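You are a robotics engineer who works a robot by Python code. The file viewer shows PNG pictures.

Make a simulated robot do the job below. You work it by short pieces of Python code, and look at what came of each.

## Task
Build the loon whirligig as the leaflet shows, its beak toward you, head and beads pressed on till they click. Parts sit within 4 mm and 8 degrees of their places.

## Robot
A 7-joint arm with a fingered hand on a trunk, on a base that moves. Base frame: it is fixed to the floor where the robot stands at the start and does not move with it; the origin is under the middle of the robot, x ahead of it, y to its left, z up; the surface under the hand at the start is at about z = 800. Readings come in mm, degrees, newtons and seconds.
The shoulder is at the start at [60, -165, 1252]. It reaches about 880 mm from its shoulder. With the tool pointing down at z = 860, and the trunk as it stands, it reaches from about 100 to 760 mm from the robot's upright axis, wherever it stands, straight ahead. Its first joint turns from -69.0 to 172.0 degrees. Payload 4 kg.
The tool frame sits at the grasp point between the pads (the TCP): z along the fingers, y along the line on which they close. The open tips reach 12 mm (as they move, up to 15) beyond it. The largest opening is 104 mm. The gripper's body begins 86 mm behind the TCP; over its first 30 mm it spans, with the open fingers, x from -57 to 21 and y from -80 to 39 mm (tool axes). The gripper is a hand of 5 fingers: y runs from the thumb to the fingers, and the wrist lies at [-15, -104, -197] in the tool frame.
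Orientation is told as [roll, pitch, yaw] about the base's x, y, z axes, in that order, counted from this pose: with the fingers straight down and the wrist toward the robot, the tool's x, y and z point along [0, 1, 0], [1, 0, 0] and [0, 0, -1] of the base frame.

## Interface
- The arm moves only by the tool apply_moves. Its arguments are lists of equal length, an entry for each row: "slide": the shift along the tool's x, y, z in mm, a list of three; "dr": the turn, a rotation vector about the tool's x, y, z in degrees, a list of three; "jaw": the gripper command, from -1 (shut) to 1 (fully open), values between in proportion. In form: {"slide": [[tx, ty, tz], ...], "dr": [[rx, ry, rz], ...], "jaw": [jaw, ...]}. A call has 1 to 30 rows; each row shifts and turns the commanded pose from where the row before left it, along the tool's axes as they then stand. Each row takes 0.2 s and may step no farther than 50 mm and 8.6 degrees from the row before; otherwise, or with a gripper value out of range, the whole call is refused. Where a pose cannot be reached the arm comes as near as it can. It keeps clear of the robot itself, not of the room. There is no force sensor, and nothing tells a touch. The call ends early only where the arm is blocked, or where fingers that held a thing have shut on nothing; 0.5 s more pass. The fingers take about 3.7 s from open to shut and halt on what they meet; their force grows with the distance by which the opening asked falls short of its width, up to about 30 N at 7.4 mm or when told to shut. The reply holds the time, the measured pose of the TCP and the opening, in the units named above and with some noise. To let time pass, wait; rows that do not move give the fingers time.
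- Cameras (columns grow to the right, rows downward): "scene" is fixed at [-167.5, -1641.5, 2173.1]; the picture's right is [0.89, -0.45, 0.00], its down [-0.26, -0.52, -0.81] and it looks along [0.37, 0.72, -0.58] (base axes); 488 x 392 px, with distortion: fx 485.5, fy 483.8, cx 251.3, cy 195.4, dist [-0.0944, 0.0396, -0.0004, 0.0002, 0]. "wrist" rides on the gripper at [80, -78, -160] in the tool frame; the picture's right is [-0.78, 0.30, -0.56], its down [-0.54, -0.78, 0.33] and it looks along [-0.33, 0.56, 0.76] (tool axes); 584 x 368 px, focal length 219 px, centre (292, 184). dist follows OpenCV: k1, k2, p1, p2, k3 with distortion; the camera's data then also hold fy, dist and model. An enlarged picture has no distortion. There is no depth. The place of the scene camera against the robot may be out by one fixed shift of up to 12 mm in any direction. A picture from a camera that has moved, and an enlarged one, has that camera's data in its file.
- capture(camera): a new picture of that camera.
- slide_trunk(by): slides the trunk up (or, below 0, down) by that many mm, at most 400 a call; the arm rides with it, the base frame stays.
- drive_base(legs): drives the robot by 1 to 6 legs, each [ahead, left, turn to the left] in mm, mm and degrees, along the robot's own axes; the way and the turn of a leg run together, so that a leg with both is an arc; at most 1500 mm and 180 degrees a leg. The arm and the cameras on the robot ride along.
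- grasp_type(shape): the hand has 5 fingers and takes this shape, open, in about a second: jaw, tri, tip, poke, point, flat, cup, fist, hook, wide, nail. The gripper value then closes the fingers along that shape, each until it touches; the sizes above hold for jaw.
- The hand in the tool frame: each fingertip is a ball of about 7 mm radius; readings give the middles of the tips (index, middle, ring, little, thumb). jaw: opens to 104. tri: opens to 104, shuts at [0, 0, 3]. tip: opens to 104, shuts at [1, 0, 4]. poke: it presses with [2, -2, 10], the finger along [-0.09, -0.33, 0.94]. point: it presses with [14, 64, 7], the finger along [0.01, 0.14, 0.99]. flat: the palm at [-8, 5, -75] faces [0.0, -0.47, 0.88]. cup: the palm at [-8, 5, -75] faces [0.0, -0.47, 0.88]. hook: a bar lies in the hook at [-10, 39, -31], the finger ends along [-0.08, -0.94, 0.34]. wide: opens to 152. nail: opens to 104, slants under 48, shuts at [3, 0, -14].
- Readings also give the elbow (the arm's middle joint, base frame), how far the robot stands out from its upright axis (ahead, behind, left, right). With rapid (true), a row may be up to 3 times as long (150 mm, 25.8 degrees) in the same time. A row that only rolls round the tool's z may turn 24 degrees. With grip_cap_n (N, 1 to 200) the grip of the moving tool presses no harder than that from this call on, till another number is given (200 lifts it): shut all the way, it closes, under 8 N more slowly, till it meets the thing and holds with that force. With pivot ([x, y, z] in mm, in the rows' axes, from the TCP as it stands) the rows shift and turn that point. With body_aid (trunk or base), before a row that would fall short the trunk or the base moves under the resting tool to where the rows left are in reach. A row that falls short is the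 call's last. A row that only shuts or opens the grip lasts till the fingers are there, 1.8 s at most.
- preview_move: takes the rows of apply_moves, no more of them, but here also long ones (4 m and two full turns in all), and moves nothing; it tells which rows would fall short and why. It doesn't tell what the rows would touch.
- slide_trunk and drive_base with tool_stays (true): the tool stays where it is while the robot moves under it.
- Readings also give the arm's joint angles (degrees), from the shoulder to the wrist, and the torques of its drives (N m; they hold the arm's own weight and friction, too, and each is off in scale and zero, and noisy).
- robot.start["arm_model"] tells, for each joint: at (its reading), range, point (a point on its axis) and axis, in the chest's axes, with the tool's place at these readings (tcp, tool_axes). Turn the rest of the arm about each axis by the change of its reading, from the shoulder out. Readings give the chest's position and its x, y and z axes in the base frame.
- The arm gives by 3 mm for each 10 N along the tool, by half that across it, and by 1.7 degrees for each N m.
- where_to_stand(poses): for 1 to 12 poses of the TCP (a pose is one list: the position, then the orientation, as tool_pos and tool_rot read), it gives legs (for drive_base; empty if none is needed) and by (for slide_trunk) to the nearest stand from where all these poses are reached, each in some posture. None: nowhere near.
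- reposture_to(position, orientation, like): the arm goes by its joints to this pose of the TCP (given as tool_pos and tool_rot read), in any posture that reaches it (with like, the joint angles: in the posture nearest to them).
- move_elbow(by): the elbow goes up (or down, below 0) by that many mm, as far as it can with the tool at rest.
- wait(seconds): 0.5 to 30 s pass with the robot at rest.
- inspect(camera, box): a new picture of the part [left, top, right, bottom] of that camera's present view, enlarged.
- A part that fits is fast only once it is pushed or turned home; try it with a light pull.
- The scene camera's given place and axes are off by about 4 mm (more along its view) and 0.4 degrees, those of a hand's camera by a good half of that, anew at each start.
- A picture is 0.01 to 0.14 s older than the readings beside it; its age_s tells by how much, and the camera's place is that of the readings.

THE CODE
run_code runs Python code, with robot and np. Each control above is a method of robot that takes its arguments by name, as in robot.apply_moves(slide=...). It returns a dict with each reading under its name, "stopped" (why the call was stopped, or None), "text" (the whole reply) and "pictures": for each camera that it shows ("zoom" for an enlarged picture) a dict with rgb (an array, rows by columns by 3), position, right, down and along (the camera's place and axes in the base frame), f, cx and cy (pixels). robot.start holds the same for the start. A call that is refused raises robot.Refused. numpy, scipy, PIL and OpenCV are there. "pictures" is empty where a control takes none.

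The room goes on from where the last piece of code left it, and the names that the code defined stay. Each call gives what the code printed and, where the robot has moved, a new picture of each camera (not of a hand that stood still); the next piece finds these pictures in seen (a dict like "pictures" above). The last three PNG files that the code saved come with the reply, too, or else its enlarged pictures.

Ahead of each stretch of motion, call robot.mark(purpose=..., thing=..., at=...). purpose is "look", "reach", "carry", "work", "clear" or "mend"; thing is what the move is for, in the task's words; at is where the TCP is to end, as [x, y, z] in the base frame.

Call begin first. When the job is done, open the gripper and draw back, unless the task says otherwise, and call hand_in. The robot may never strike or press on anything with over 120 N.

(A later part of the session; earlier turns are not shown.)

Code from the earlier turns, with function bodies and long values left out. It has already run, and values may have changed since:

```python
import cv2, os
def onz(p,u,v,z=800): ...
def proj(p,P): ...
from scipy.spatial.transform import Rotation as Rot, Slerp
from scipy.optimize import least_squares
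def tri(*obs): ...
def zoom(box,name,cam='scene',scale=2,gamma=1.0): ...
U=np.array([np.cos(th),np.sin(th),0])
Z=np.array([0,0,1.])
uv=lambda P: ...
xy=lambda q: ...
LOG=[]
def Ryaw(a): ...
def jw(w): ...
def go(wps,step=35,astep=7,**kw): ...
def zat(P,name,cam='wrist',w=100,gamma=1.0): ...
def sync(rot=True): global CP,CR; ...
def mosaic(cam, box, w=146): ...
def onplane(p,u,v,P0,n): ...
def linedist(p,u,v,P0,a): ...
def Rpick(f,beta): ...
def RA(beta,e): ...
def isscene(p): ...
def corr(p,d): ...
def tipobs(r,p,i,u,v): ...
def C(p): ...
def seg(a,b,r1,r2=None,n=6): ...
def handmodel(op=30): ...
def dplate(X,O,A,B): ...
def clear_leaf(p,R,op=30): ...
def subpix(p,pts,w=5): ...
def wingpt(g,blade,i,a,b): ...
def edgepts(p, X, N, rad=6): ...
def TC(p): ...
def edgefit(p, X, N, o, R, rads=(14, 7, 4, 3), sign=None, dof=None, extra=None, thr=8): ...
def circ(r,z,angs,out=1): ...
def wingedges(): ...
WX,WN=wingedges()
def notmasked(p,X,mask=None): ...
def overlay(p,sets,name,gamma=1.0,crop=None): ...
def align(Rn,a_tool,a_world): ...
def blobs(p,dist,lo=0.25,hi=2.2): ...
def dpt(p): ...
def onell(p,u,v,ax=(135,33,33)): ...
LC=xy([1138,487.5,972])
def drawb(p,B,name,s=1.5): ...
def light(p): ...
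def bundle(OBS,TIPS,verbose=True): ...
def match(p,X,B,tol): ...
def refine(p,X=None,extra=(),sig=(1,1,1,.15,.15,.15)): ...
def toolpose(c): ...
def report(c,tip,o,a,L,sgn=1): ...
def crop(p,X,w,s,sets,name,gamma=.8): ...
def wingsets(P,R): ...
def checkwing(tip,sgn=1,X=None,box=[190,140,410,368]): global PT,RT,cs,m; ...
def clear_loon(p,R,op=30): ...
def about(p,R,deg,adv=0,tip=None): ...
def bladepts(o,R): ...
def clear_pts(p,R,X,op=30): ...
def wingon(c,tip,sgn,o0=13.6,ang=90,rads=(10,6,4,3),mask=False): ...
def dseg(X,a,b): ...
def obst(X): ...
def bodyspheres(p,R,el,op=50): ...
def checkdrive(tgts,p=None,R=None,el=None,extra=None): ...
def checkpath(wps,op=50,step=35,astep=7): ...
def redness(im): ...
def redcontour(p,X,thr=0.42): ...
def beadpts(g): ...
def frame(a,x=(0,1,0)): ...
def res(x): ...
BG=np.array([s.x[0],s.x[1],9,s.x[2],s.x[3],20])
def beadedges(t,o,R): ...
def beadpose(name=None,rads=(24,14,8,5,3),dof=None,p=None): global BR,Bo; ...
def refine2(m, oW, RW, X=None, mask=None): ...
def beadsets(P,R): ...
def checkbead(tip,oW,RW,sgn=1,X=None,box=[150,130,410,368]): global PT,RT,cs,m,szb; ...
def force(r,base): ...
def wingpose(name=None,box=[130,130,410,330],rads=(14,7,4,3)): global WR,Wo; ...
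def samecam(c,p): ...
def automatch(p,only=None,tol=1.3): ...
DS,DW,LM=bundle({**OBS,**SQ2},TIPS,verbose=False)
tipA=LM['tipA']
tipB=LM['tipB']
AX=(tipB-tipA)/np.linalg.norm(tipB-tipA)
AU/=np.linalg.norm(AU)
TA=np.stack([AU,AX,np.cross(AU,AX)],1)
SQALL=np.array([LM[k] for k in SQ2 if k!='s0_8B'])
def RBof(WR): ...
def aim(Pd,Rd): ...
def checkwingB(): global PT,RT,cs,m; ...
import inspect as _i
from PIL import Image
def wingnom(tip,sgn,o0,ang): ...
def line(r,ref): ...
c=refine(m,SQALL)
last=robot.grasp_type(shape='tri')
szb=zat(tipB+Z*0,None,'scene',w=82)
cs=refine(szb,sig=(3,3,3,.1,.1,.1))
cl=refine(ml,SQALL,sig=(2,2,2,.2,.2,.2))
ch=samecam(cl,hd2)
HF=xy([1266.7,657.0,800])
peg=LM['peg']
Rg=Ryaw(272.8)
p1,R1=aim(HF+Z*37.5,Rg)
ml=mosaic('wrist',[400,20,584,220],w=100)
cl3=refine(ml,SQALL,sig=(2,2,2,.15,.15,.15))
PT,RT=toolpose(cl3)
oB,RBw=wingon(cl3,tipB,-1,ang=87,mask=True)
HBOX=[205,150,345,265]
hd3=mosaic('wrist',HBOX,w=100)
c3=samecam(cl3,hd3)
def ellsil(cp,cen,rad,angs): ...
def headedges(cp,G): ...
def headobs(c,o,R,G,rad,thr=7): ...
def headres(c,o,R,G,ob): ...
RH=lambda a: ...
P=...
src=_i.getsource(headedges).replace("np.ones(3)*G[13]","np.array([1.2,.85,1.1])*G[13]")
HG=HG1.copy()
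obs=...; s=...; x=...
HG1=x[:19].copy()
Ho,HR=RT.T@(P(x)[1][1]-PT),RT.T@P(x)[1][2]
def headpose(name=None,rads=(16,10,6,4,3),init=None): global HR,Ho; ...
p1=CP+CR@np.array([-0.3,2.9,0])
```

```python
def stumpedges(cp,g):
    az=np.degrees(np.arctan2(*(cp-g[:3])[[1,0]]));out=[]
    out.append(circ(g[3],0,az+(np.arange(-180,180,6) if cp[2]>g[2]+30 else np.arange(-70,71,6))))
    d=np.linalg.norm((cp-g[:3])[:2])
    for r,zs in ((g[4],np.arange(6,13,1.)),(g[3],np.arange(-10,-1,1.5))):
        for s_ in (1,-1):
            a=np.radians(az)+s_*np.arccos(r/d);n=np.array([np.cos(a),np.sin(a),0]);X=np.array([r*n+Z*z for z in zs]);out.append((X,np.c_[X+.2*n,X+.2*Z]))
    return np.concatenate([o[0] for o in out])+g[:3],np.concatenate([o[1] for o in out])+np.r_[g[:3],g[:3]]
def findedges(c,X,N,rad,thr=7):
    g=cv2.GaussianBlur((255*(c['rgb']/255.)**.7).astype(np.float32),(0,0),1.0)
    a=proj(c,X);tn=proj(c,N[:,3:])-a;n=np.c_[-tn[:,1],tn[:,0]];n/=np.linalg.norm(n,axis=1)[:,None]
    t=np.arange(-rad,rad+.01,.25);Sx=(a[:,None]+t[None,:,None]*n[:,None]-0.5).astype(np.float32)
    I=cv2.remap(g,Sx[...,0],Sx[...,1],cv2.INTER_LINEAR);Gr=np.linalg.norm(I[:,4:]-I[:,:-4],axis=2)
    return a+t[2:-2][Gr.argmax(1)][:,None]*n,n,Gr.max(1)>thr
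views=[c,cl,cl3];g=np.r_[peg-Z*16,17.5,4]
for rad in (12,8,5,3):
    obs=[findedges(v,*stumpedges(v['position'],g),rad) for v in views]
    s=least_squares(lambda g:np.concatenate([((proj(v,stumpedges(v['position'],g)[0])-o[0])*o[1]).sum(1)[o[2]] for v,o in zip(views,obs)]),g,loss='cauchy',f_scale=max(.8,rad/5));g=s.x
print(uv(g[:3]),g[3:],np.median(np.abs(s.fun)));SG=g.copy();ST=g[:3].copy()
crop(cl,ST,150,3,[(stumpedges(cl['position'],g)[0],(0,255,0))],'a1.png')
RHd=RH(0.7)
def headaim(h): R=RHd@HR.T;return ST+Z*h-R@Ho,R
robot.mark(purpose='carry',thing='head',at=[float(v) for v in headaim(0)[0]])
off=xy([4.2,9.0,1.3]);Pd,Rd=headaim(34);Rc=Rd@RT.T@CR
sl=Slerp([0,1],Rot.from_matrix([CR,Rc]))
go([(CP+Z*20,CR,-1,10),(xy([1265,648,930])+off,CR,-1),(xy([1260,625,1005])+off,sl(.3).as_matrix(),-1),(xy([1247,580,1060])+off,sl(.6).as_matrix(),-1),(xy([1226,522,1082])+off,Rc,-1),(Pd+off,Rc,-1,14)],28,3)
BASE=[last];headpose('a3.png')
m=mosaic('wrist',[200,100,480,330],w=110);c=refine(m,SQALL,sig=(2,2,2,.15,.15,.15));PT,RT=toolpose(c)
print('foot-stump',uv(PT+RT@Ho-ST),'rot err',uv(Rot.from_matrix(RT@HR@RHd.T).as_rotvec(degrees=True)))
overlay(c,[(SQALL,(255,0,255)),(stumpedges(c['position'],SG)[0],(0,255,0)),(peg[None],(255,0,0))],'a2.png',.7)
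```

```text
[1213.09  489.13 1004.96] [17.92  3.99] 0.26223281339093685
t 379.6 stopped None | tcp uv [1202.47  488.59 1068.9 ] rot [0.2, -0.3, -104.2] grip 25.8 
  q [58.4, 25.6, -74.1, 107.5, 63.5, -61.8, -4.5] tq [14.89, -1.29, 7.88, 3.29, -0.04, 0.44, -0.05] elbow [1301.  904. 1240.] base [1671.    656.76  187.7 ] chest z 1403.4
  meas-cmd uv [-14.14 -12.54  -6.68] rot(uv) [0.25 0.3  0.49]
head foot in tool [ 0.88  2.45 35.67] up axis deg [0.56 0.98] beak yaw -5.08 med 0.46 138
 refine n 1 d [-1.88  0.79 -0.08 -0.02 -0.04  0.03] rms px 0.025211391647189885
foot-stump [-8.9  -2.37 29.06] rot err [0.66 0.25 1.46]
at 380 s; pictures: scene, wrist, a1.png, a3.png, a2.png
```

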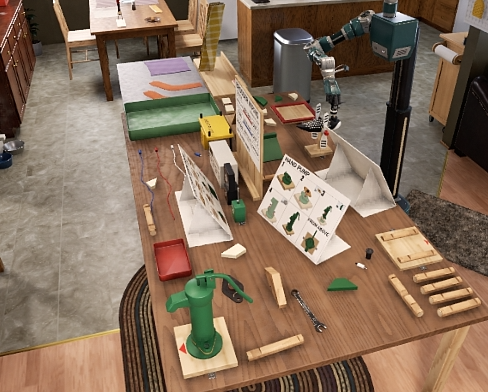

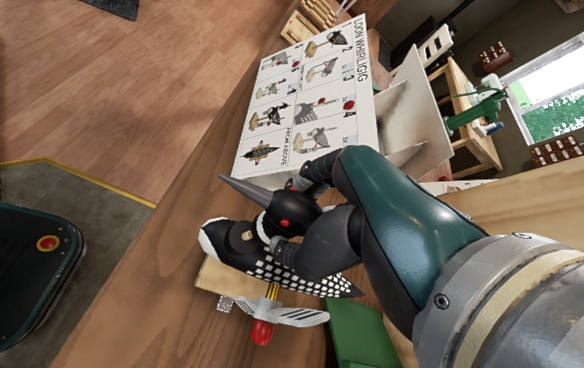

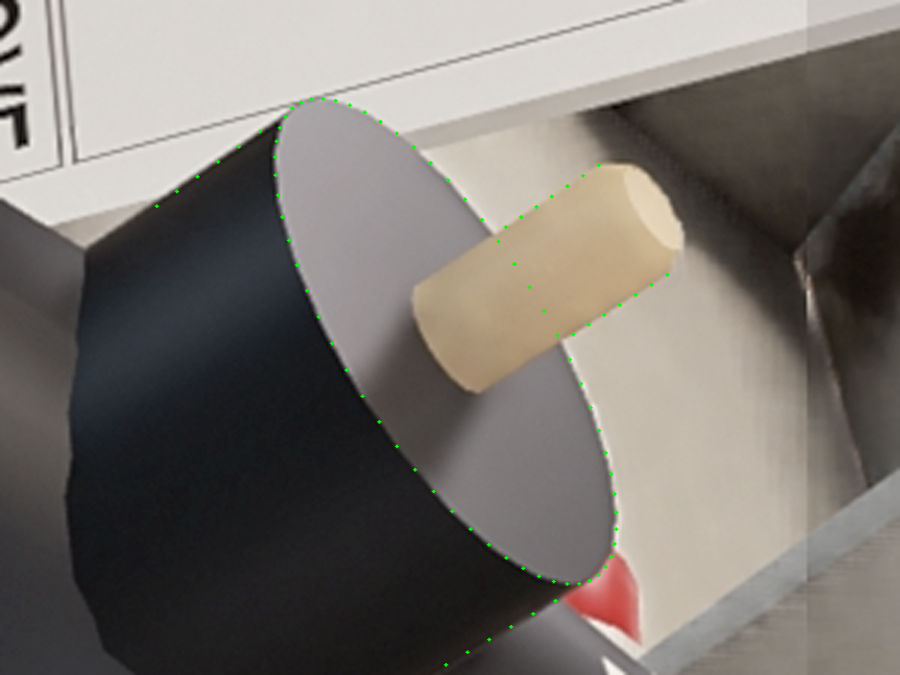

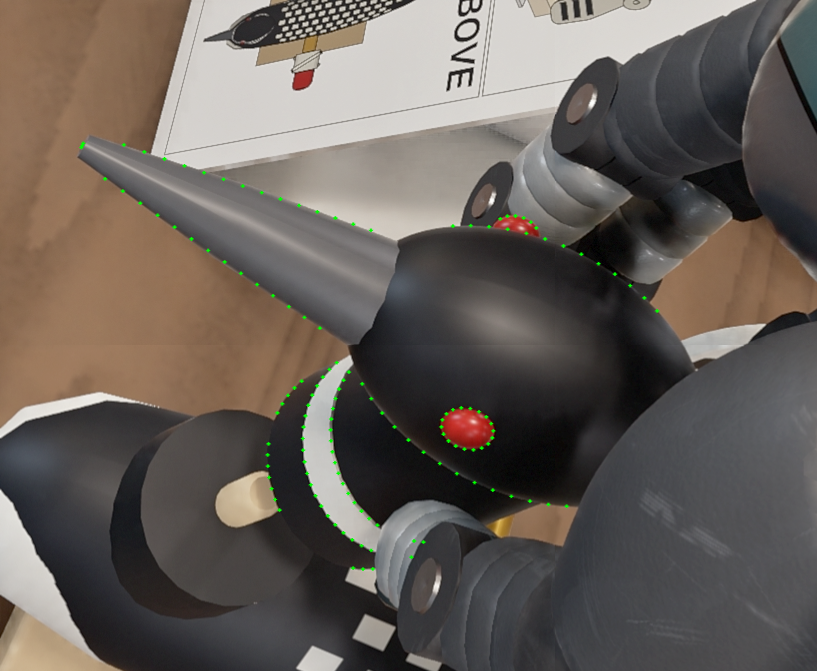

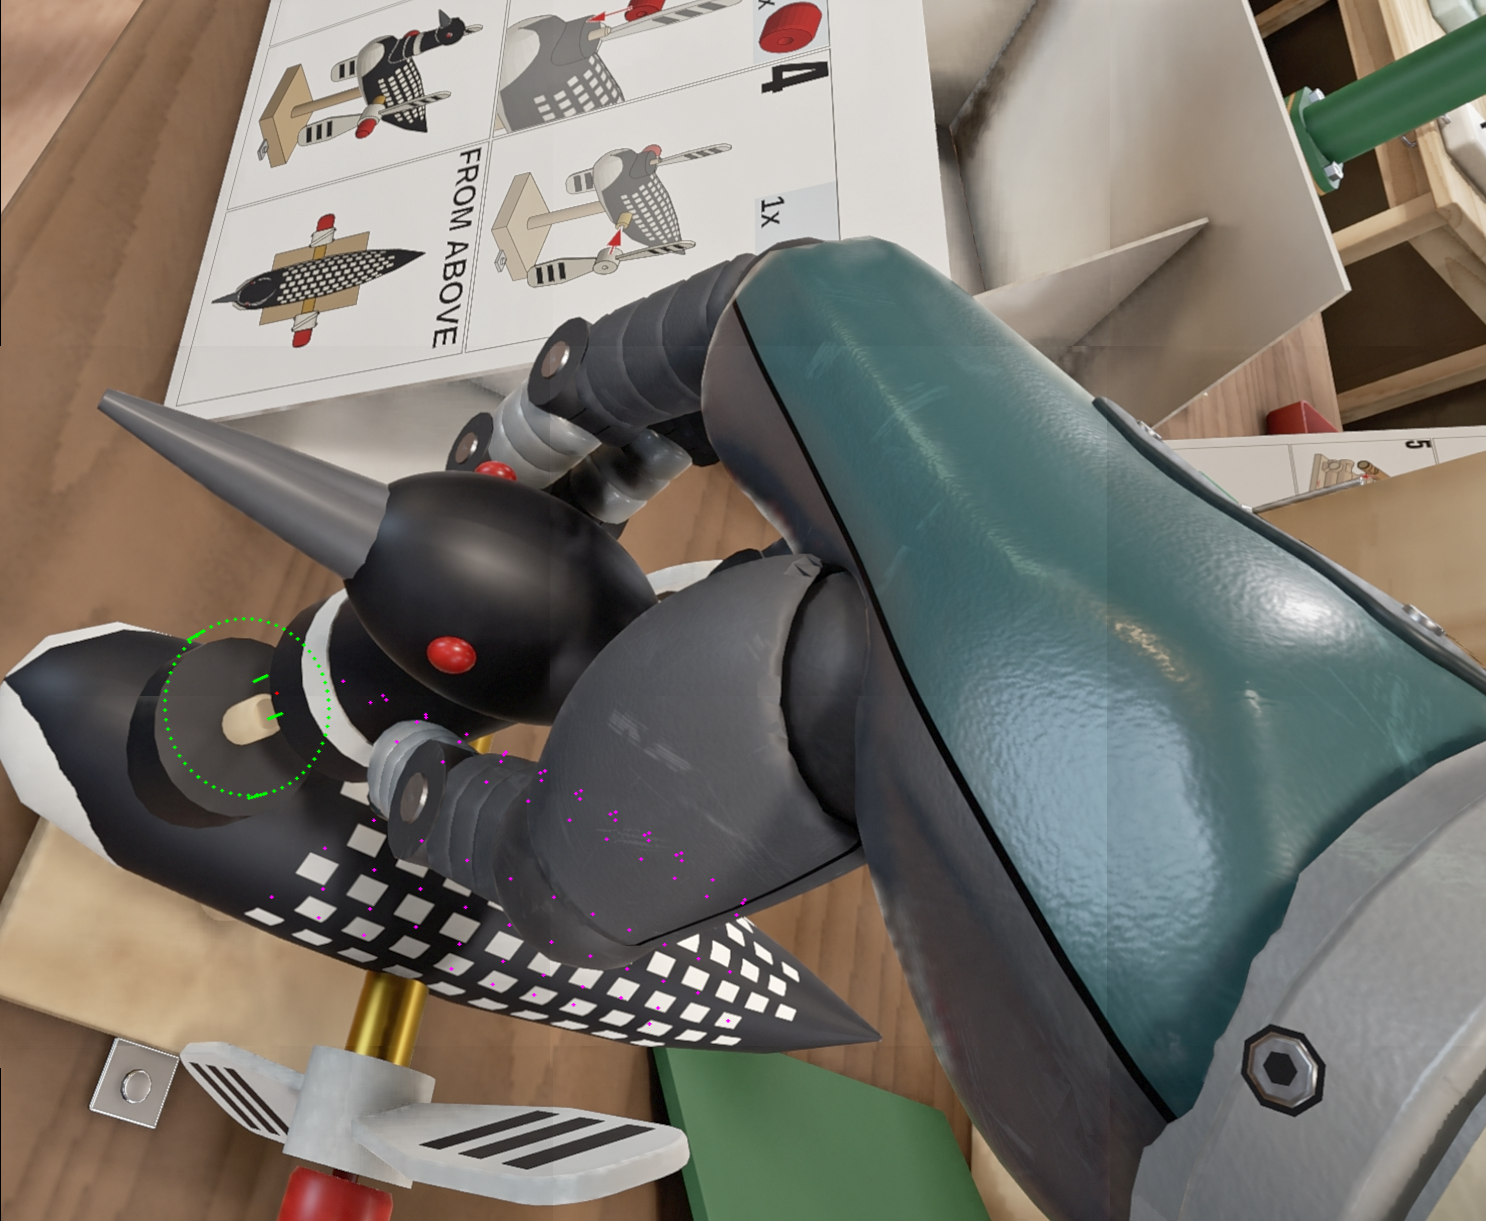

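```python
zb=zat(tipB-AX*13,'a1.png','wrist',w=60,gamma=.8)
zl=zoom([232,135,292,173],'a3.png','wrist',gamma=1.0)
m=mosaic('wrist',[190,190,380,368],w=100)
print(uv(toolpose(C(m))[0]))
def refine3(m):
    best=None
    c0=C(m);B=blobs(m,dpt(m));X=SQALL
    nrm=(X-LC);nrm-=np.outer(nrm@U,U);nrm/=np.linalg.norm(nrm,axis=1)[:,None];vd=m['position']-X;vd/=np.linalg.norm(vd,axis=1)[:,None];X=X[(nrm*vd).sum(1)>0.3]
    for du in np.arange(-6,6.1,.5):
        for dv in np.arange(-6,6.1,.5):
            d=np.linalg.norm(proj(c0,X-xy([du,dv,0]))[:,None]-B[None],axis=2).min(0);sc=np.exp(-(d/4)**2).sum()
            if best is None or sc>best[0]: best=(sc,du,dv)
    print(' coarse',best,len(B));q=dict(m);q['position']=m['position']+xy([best[1],best[2],0])
    return refine(q,SQALL,sig=(2,2,2,.15,.15,.15))
c=refine3(m);PT,RT=toolpose(c);print(uv(PT))
print('foot-stump',uv(PT+RT@Ho-ST),'rot err',uv(Rot.from_matrix(RT@HR@RHd.T).as_rotvec(degrees=True)))
overlay(c,[(SQALL,(255,0,255)),(stumpedges(c['position'],SG)[0],(0,255,0)),(peg[None],(255,0,0))],'a2.png',.7)
oB,RBw=wingon(c,tipB,-1,ang=87.5)
```

```text
[1202.05  488.21 1071.02]
 coarse (np.float64(17.46135239281712), np.float64(2.0), np.float64(-3.0)) 36
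 refine n 21 d [ 0.79  1.26  1.59  0.11 -0.2  -0.03] rms px 0.3129111801376743
[1202.9   485.01 1069.56]
foot-stump [-9.2  -6.84 28.96] rot err [0.65 0.13 1.63]
wing outer face in from tip 13.447092826600288 blade elev 86.8705448288899 0.43789792773978176 67
at 380 s; pictures: a1.png, a3.png, a2.png
```

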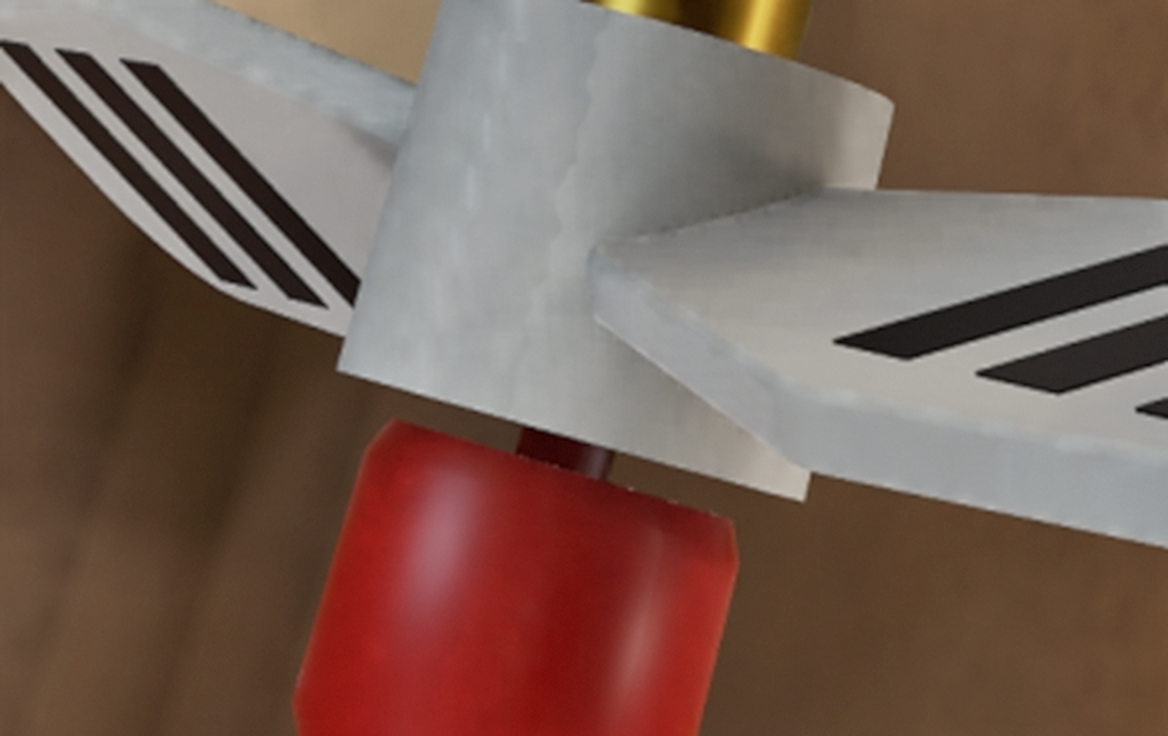

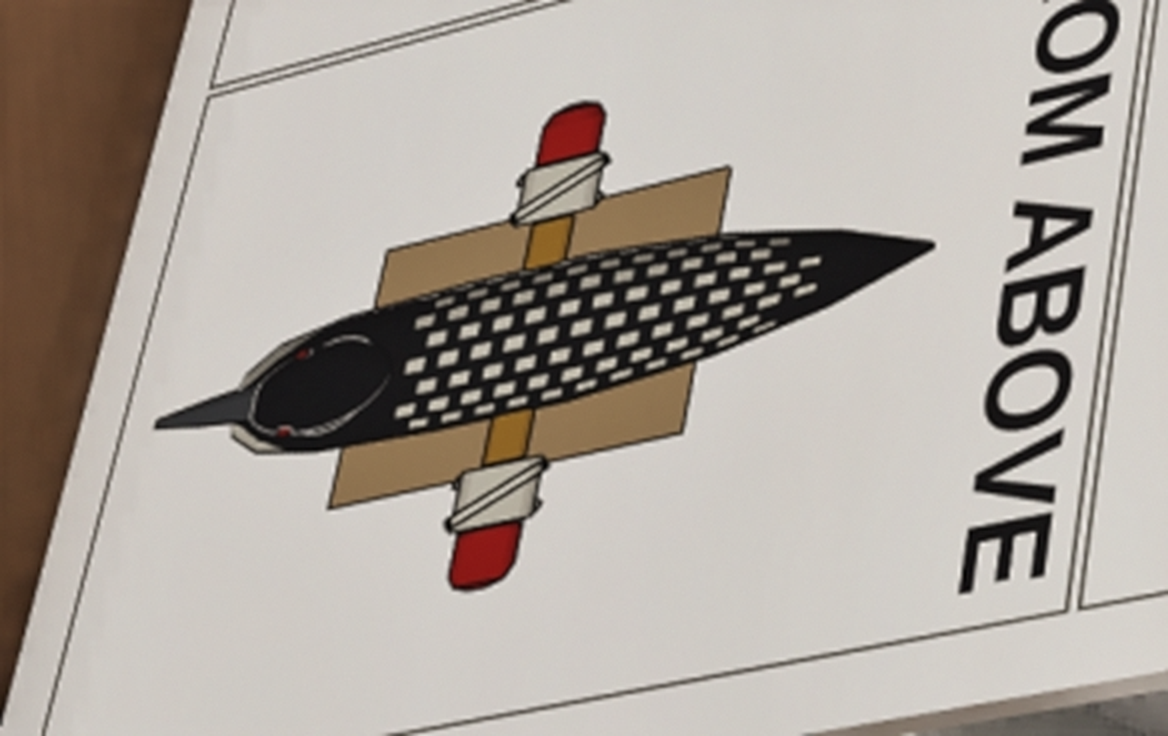

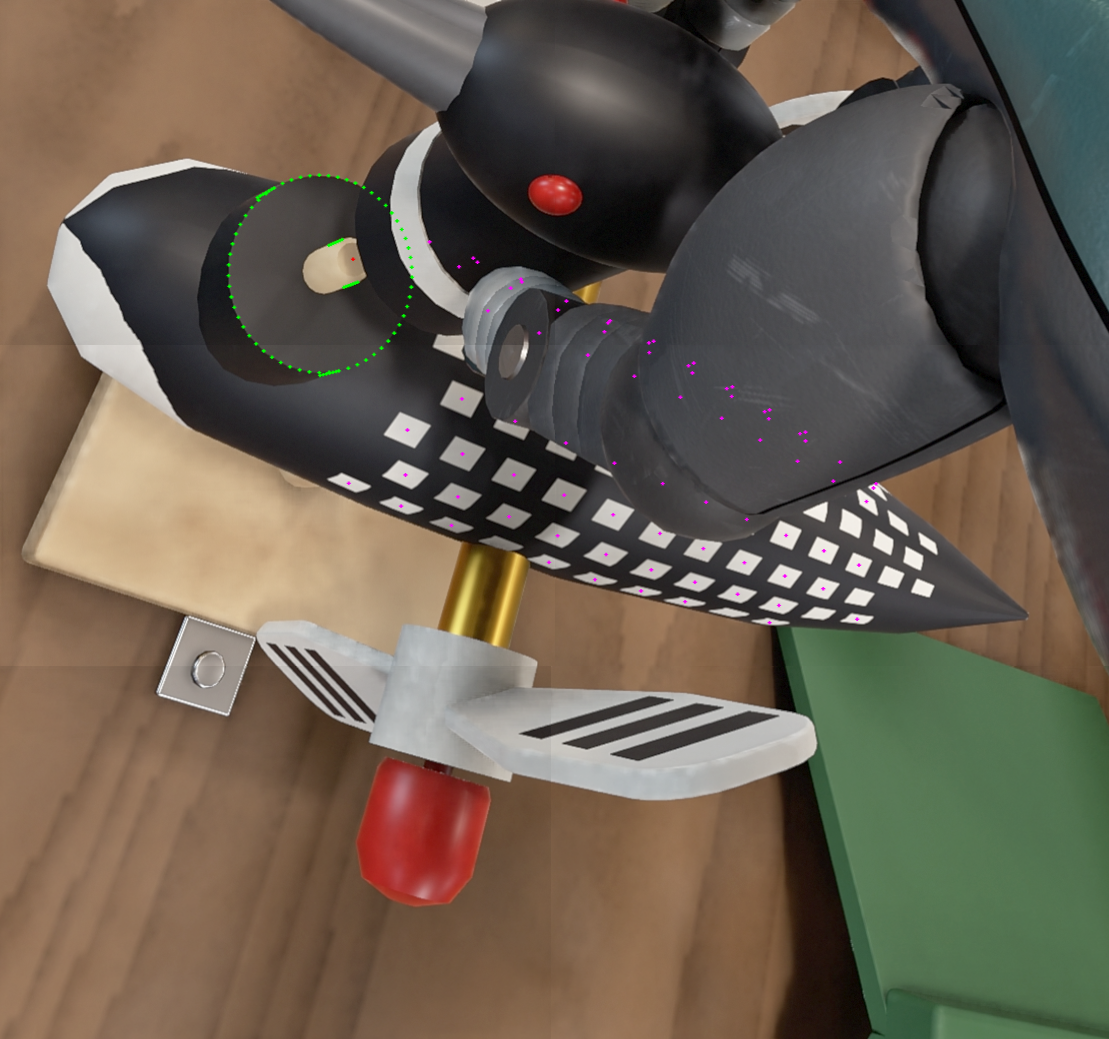

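```python
for nm,q in dict(hub_in_l=(401,626),hub_in_r=(537,661),hub_out_l=(371,743),hub_out_r=(511,781),mouth_l=(386,758),mouth_r=(489,787),end_l=(385,896),end_r=(445,903),eq_l=(358,838),eq_r=(474,875)).items():
    print(nm,((onz(c,*q,960)-tipB)@TA).round(1))
cz=samecam(c,zb)
for nm,q in dict(hub_out_l=(338,370),hub_out_r=(805,501),mouth_l=(393,419),mouth_r=(734,519),hub_in_r=(894,103)).items():
    print(nm,((onz(cz,*q,960)-tipB)@TA).round(1))
a_,b_=np.array([583,78.]),np.array([474,612.]);L=np.linalg.norm(b_-a_);d_=(b_-a_)/L;n_=np.array([-d_[1],d_[0]])
tt,ss=np.meshgrid(np.arange(0,L,.4),np.arange(-70,70,.4));S=(a_+tt[...,None]*d_+ss[...,None]*n_).astype(np.float32)
Image.fromarray(cv2.remap(zl['rgb'],S[...,0],S[...,1],cv2.INTER_CUBIC)).save('a1.png')
print(BG,np.linalg.norm(tipA-tipB))
z5=zoom([240,88,336,148],'a2.png','wrist')
```

```text
hub_in_l [ 17.1 -34.3  -0.2]
hub_in_r [-17.  -36.5  -0.2]
hub_out_l [ 16.  -13.1  -0.3]
hub_out_r [-17.8 -13.9  -0.3]
mouth_l [ 11.8 -11.4  -0.3]
mouth_r [-13.  -11.8  -0.3]
end_l [ 3.7 10.1 -0.3]
end_r [-9.6  8.8 -0.3]
eq_l [12.8  2.4 -0.3]
eq_r [-14.5   3.3  -0.3]
hub_out_l [ 16.3 -13.2  -0.3]
hub_out_r [-17.7 -13.7  -0.3]
mouth_l [ 11.9 -11.6  -0.3]
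mouth_r [-13.  -11.7  -0.3]
hub_in_r [-17.2 -36.4  -0.2]
[11.23 11.9   9.    1.61 15.1  20.  ] 163.71743787870173
at 380 s; pictures: a1.png, a2.png
```

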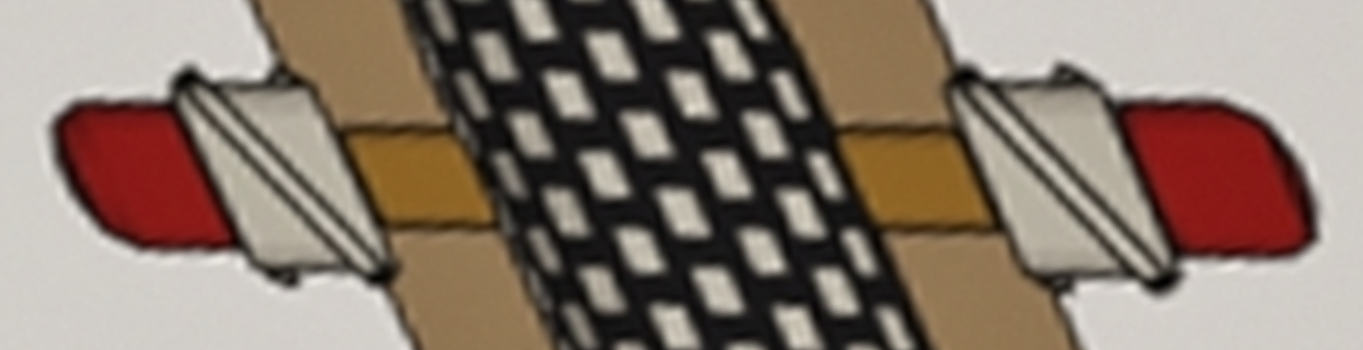

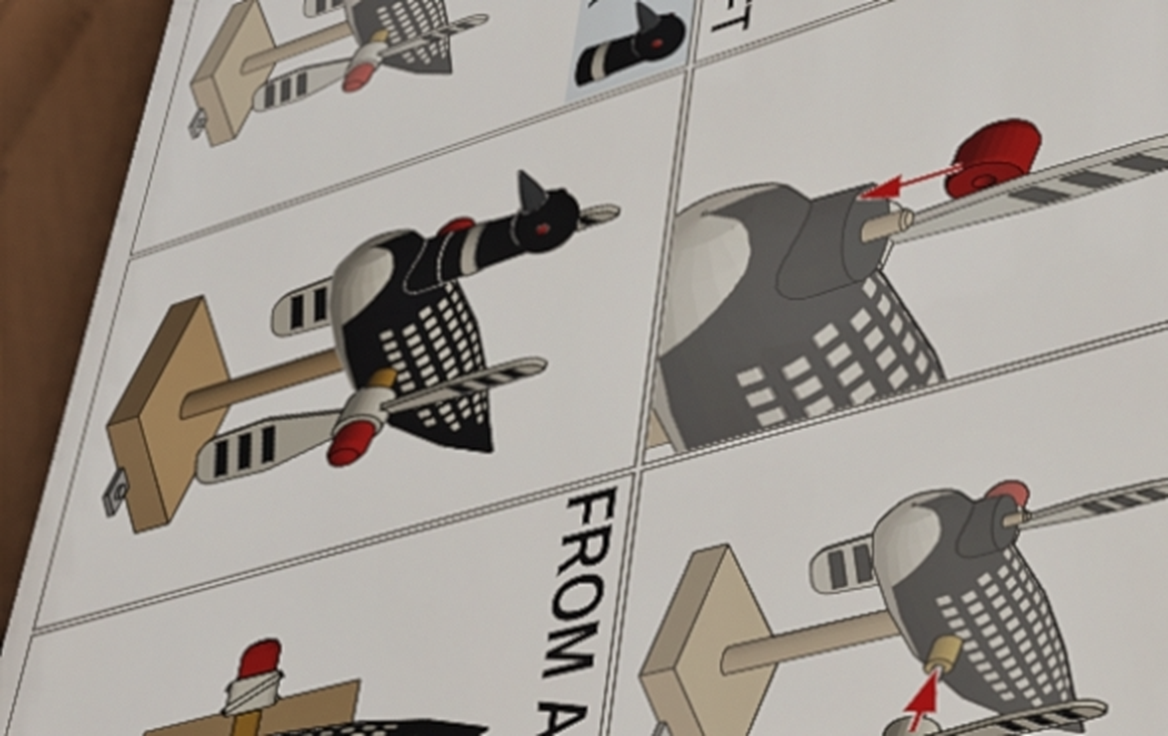

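```python
def checkhead(name='a2.png'):
    global m,c,PT,RT
    headpose('a3.png');m=mosaic('wrist',[190,190,380,368],w=100);c=refine3(m);PT,RT=toolpose(c)
    print('foot-stump',uv(PT+RT@Ho-ST),'rot err',uv(Rot.from_matrix(RT@HR@RHd.T).as_rotvec(degrees=True)),'true-cmd',uv(PT-CP))
    overlay(c,[(SQALL,(255,0,255)),(stumpedges(c['position'],SG)[0],(0,255,0))],name,.7)
    global szb,cs
    szb=zat(ST-AU*25,None,'scene',w=82);cs=refine(szb,sig=(3,3,3,.1,.1,.1));o,R=PT+RT@Ho,RT@HR
    X,N,K=headedges(R.T@(cs['position']-o),HG1)
    crop(cs,ST+Z*25,130,4,[(o+X[::2]@R.T,(0,255,0)),(stumpedges(cs['position'],SG)[0][::2],(0,255,255))],'a1.png',.7)
p1,R1=aim(*headaim(19.5))
go([(p1,R1,-1)],3,1)
BASE=[last];checkhead()
```

```text
t 381.3 stopped None | tcp uv [1216.28  499.1  1064.  ] rot [0.6, -1.1, -105.7] grip 25.8 
  q [56.4, 26.6, -74.3, 109.1, 61.2, -61.0, -2.2] tq [14.67, -0.88, 7.98, 4.36, 0.06, 0.46, -0.1] elbow [1309.  906. 1234.] base [1671.57  656.97  187.6 ] chest z 1403.4
  meas-cmd uv [-9.53 -9.3  -2.09] rot(uv) [0.08 0.08 0.63]
head foot in tool [ 0.86  2.39 35.61] up axis deg [0.57 0.99] beak yaw -5.05 med 0.51 128
 coarse (np.float64(7.058973998932011), np.float64(2.0), np.float64(2.0)) 18
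 refine n 8 d [-0.25 -0.23 -0.83  0.    0.02  0.08] rms px 0.5834967506259352
foot-stump [ 6.91  8.13 24.6 ] rot err [-0.21 -0.03 -0.12] true-cmd [-6.81 -7.92 -0.99]
 refine n 30 d [ 0.5  -0.26  1.24  0.   -0.01  0.01] rms px 0.13449088554524383
at 381 s; pictures: scene, wrist, a3.png, a2.png, a1.png
```

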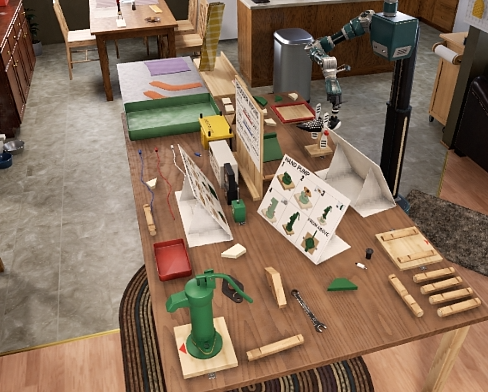

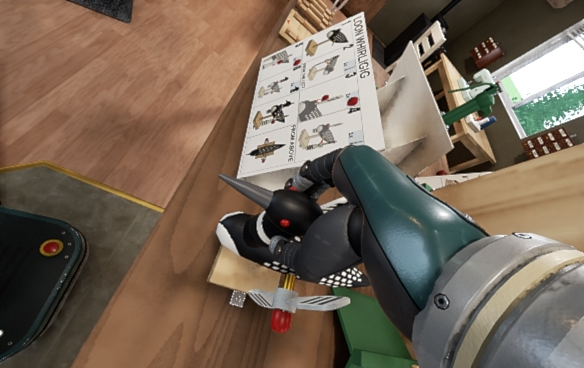

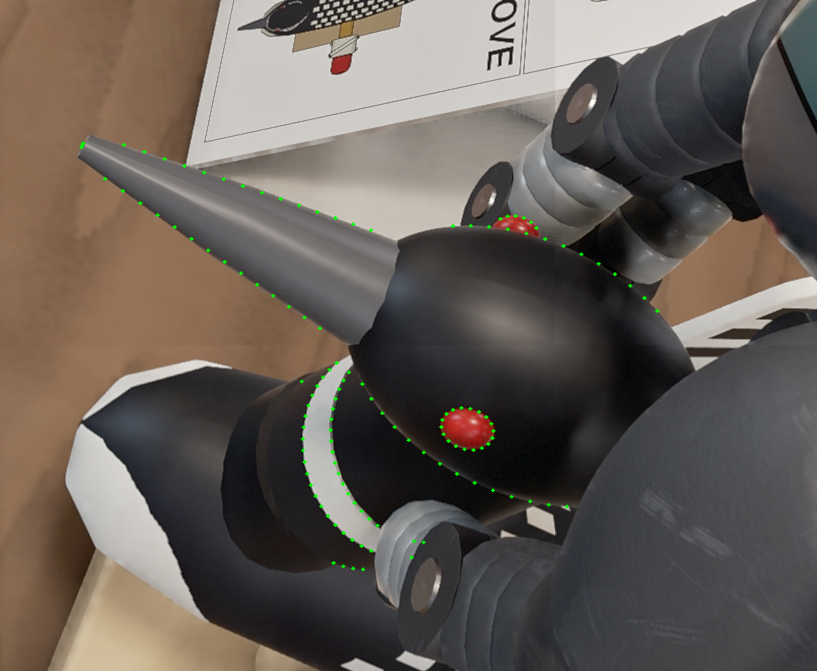

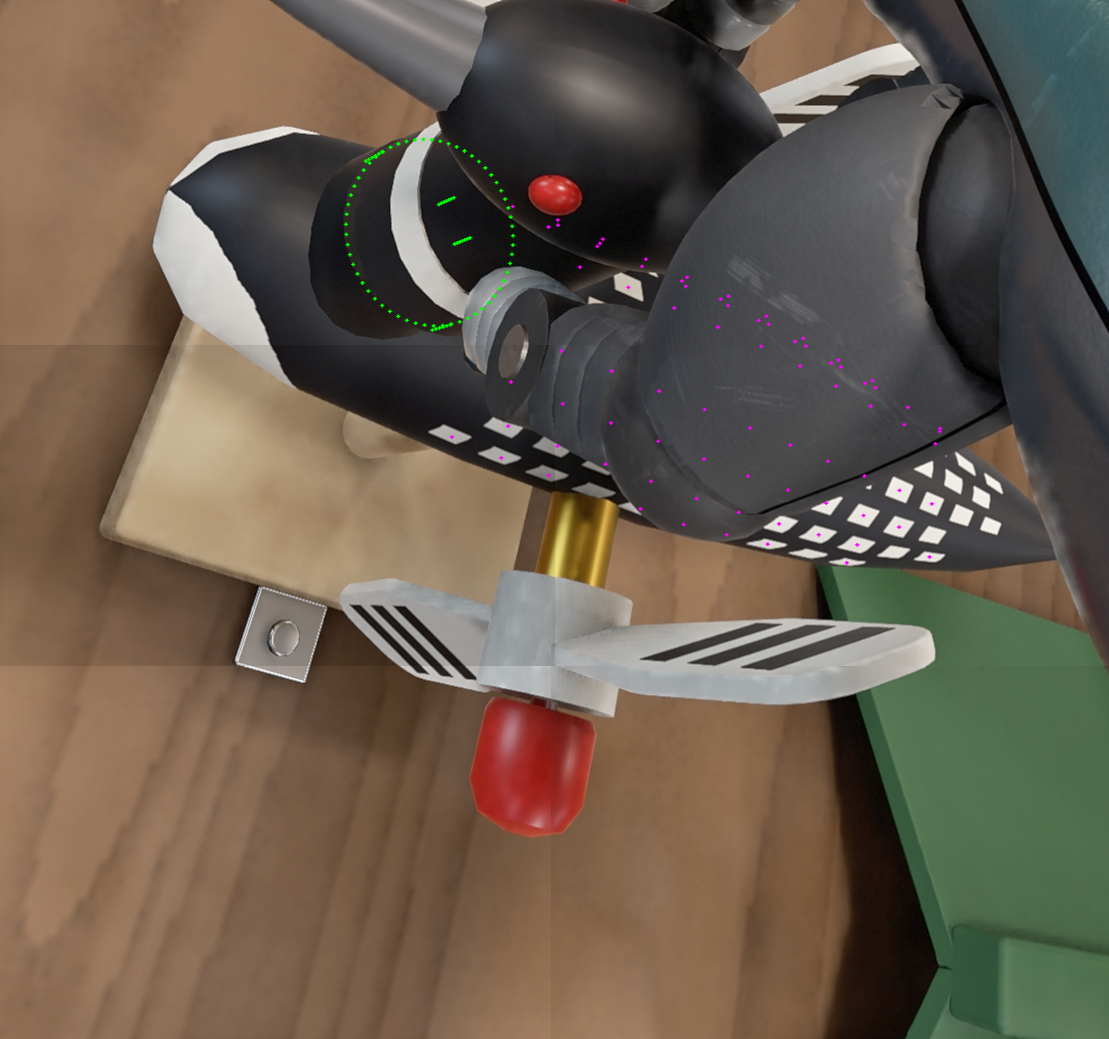

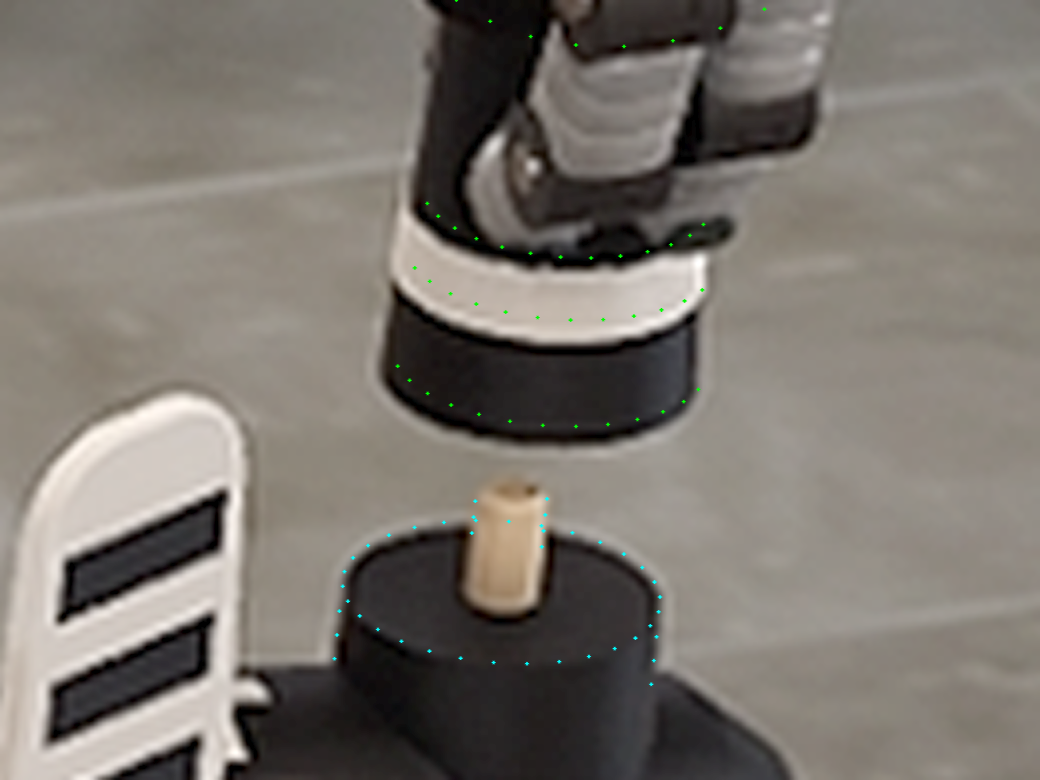

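```python
last=robot.wait(seconds=2.0);LOG.append(last)
for r in LOG[-4:]: line(r,last)
def checkhead(name='a2.png',fit=False):
    global m,c,PT,RT,szb,cs,HO,HRw
    headpose('a3.png',rads=(10,6,4,3));m=mosaic('wrist',[190,190,380,368],w=100);c=refine3(m)
    # add the right wing's stripes to the fit of the camera's place
    ok=np.arange(len(WX))<120
    o,R,e,n=edgefit(c,WX[ok],WN[ok],oB,RBw,sign=np.ones(ok.sum()),rads=(5,4,3),dof=np.eye(6)[:3],thr=15);print(' stripes shift',uv(oB-o),e,n)
    PT,RT=toolpose(c);o,R=PT+RT@Ho,RT@HR
    print('wrist: foot-stump',uv(o-ST),'rot err',uv(Rot.from_matrix(R@RHd.T).as_rotvec(degrees=True)),'true-cmd',uv(PT-CP))
    overlay(c,[(SQALL,(255,0,255)),(stumpedges(c['position'],SG)[0],(0,255,0))],name,.6)
    szb=zat(ST-AU*25,None,'scene',w=82);cs=refine(szb,sig=(3,3,3,.1,.1,.1))
    X,N,K=headedges(R.T@(cs['position']-o),HG1);k=(K==1)|((K==0)&(o[2]-ST[2]>20))
    cp=R.T@(cs['position']-o);az=np.arctan2(cp[1],cp[0]);XS=[];NS=[]
    for s_ in (1,-1):
        n_=np.array([np.cos(az+s_*np.pi/2),np.sin(az+s_*np.pi/2),0]);Y=np.array([n_*np.interp(z,[0,13],[HG1[0],HG1[0]-.9])+Z*z for z in np.arange(1.5,11,1.)]);XS.append(Y);NS.append(np.c_[Y+.2*n_,Y+.2*Z])
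    X=np.r_[X[k],XS[0],XS[1]];N=np.r_[N[k],NS[0],NS[1]]
    o2,R2,e,n=edgefit(cs,X,N,o,R,rads=(7,4,3),dof=[[*cs['right'],0,0,0],[*cs['down'],0,0,0]])
    HO,res=tri((c,*proj(c,o)[0]),(cs,*proj(cs,o2)[0]));HRw=R
    print('both: foot-stump',uv(HO-ST),'miss',res,'scale',np.linalg.norm(HO-c['position'])/np.linalg.norm(o-c['position']))
    crop(cs,ST+Z*20,130,4,[(o2+X@R.T,(0,255,0)),(stumpedges(cs['position'],SG)[0][::2],(0,255,255))],'a1.png',.7)
checkhead()
```

```text
375.6 tcp [1266.2  655.1  837.1] arm-only [  41.   138.9 -232.2] chest [22.7 30.2  0.4] rot [-1.2   0.93 -0.03] base [1767.8, 316.7, 176.3] g 30.3
      tq [11.29, 1.62, 5.9, 5.56, 0.33, 0.31, -0.04] F [ 2.1 -0.6 -1.7] idx [9.7, 23.8, 4.2] th [-0.9, -19.0, 2.0]
379.6 tcp [1202.5  488.6 1068.9] arm-only [-10.8  -3.8  10.3] chest [-7.5 -9.   0. ] rot [ 0.37 -0.27  0.07] base [1767.3, 316.6, 176.4] g 25.8
      tq [14.89, -1.29, 7.88, 3.29, -0.04, 0.44, -0.05] F [-0.7 -0.5 -0.8] idx [9.7, 23.8, 4.2] th [-0.9, -19.0, 2.0]
381.3 tcp [1216.3  499.1 1064. ] arm-only [-1.2  0.1  0.6] chest [-0.2 -0.2  0. ] rot [ 0.01 -0.01  0.  ] base [1767.9, 316.7, 176.3] g 25.8
      tq [14.67, -0.88, 7.98, 4.36, 0.06, 0.46, -0.1] F [-0.2  0.1  0.3] idx [9.7, 23.8, 4.2] th [-0.9, -19.0, 2.0]
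383.3 tcp [1218.4  498.8 1064.7] arm-only [0. 0. 0.] chest [0. 0. 0.] rot [-0. -0. -0.] base [1767.8, 316.7, 176.3] g 25.8
      tq [15.2, -0.89, 7.5, 4.75, 0.04, 0.44, -0.07] F [0. 0. 0.] idx [9.7, 23.8, 4.2] th [-0.9, -19.0, 2.0]
head foot in tool [ 0.94  2.42 35.55] up axis deg [0.52 0.94] beak yaw -5.04 med 0.51 130
 coarse (np.float64(8.113062076192746), np.float64(-0.5), np.float64(0.5)) 18
 refine n 9 d [-0.69  0.06 -1.38  0.04  0.01 -0.14] rms px 0.21843054365531425
 stripes shift [3.45 0.67 8.32] 0.4218635129902635 76
wrist: foot-stump [ 7.17  7.87 23.02] rot err [-0.27 -0.02  0.01] true-cmd [-6.59 -8.14 -2.63]
 refine n 30 d [ 0.49 -0.26  1.22  0.   -0.01  0.01] rms px 0.1332983836352107
both: foot-stump [ 6.6   7.52 21.95] miss [0.12 0.12] scale 1.00551042916349
at 383 s; pictures: scene, wrist, a3.png, a2.png, a1.png
```

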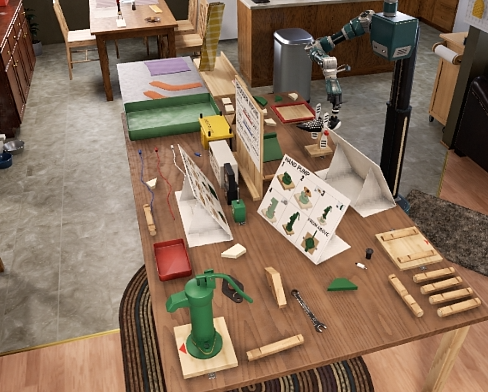

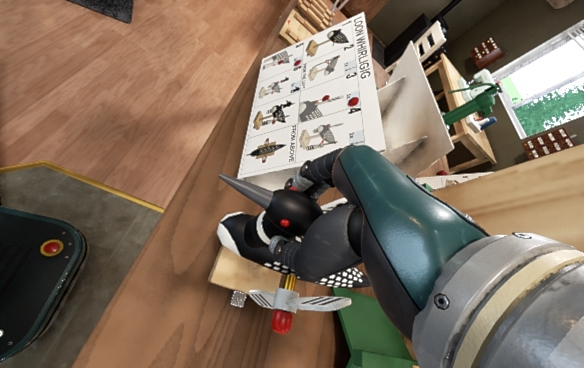

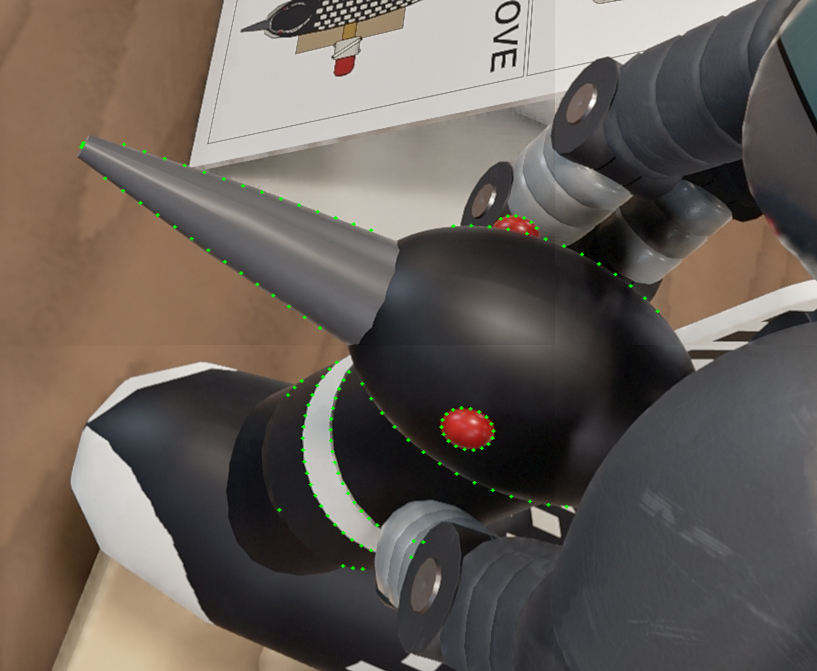

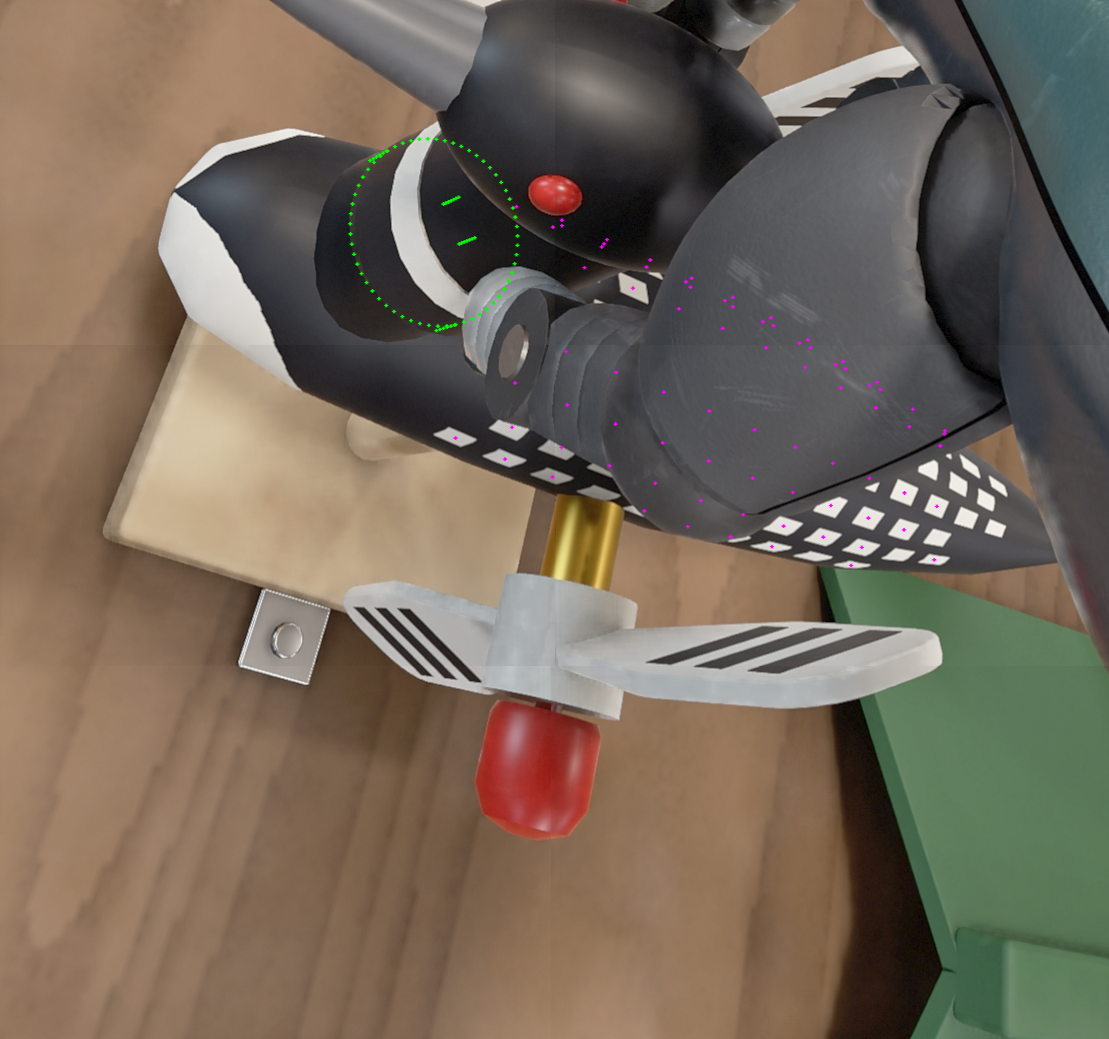

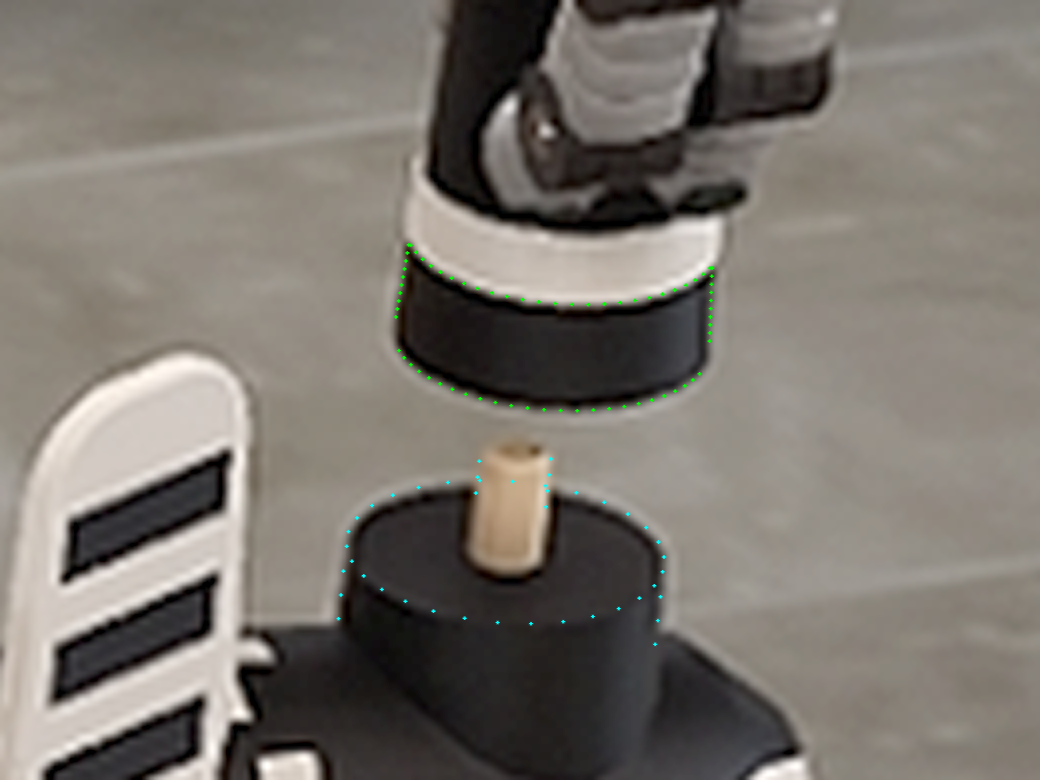

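```python
p1=CP+(ST+Z*17-HO)
go([(p1,CR,-1),(p1,CR,-1),(p1,CR,-1)],2.5,1)
BASE=[last];checkhead()
```

```text
t 384.9 stopped None | tcp uv [1212.04  490.2  1057.7 ] rot [0.5, -1.1, -105.6] grip 25.5 
  q [56.3, 25.2, -74.6, 107.1, 60.8, -60.4, -2.9] tq [14.7, -0.97, 7.55, 4.59, 0.0, 0.45, -0.04] elbow [1306.  899. 1232.] base [1671.47  656.95  187.6 ] chest z 1403.4
  meas-cmd uv [ -7.17 -10.69  -3.44] rot(uv) [0.08 0.18 0.73]
head foot in tool [ 1.33  2.57 35.88] up axis deg [0.53 0.51] beak yaw -3.33 med 0.53 128
 coarse (np.float64(13.816367637354482), np.float64(2.0), np.float64(2.0)) 27
 refine n 15 d [ 0.34  0.67  0.59  0.06 -0.05 -0.12] rms px 0.24104759143695775
 stripes shift [1.54 0.06 4.45] 0.4173132537343069 78
wrist: foot-stump [ 2.31 -0.65 17.55] rot err [-0.63 -0.08 -1.6 ] true-cmd [-5.29 -9.   -2.83]
 refine n 30 d [ 0.51 -0.27  1.27  0.   -0.01  0.01] rms px 0.1331999683639424
both: foot-stump [ 1.83 -1.05 16.46] miss [0.05 0.05] scale 1.0054949002167954
at 385 s; pictures: scene, wrist, a3.png, a2.png, a1.png
```

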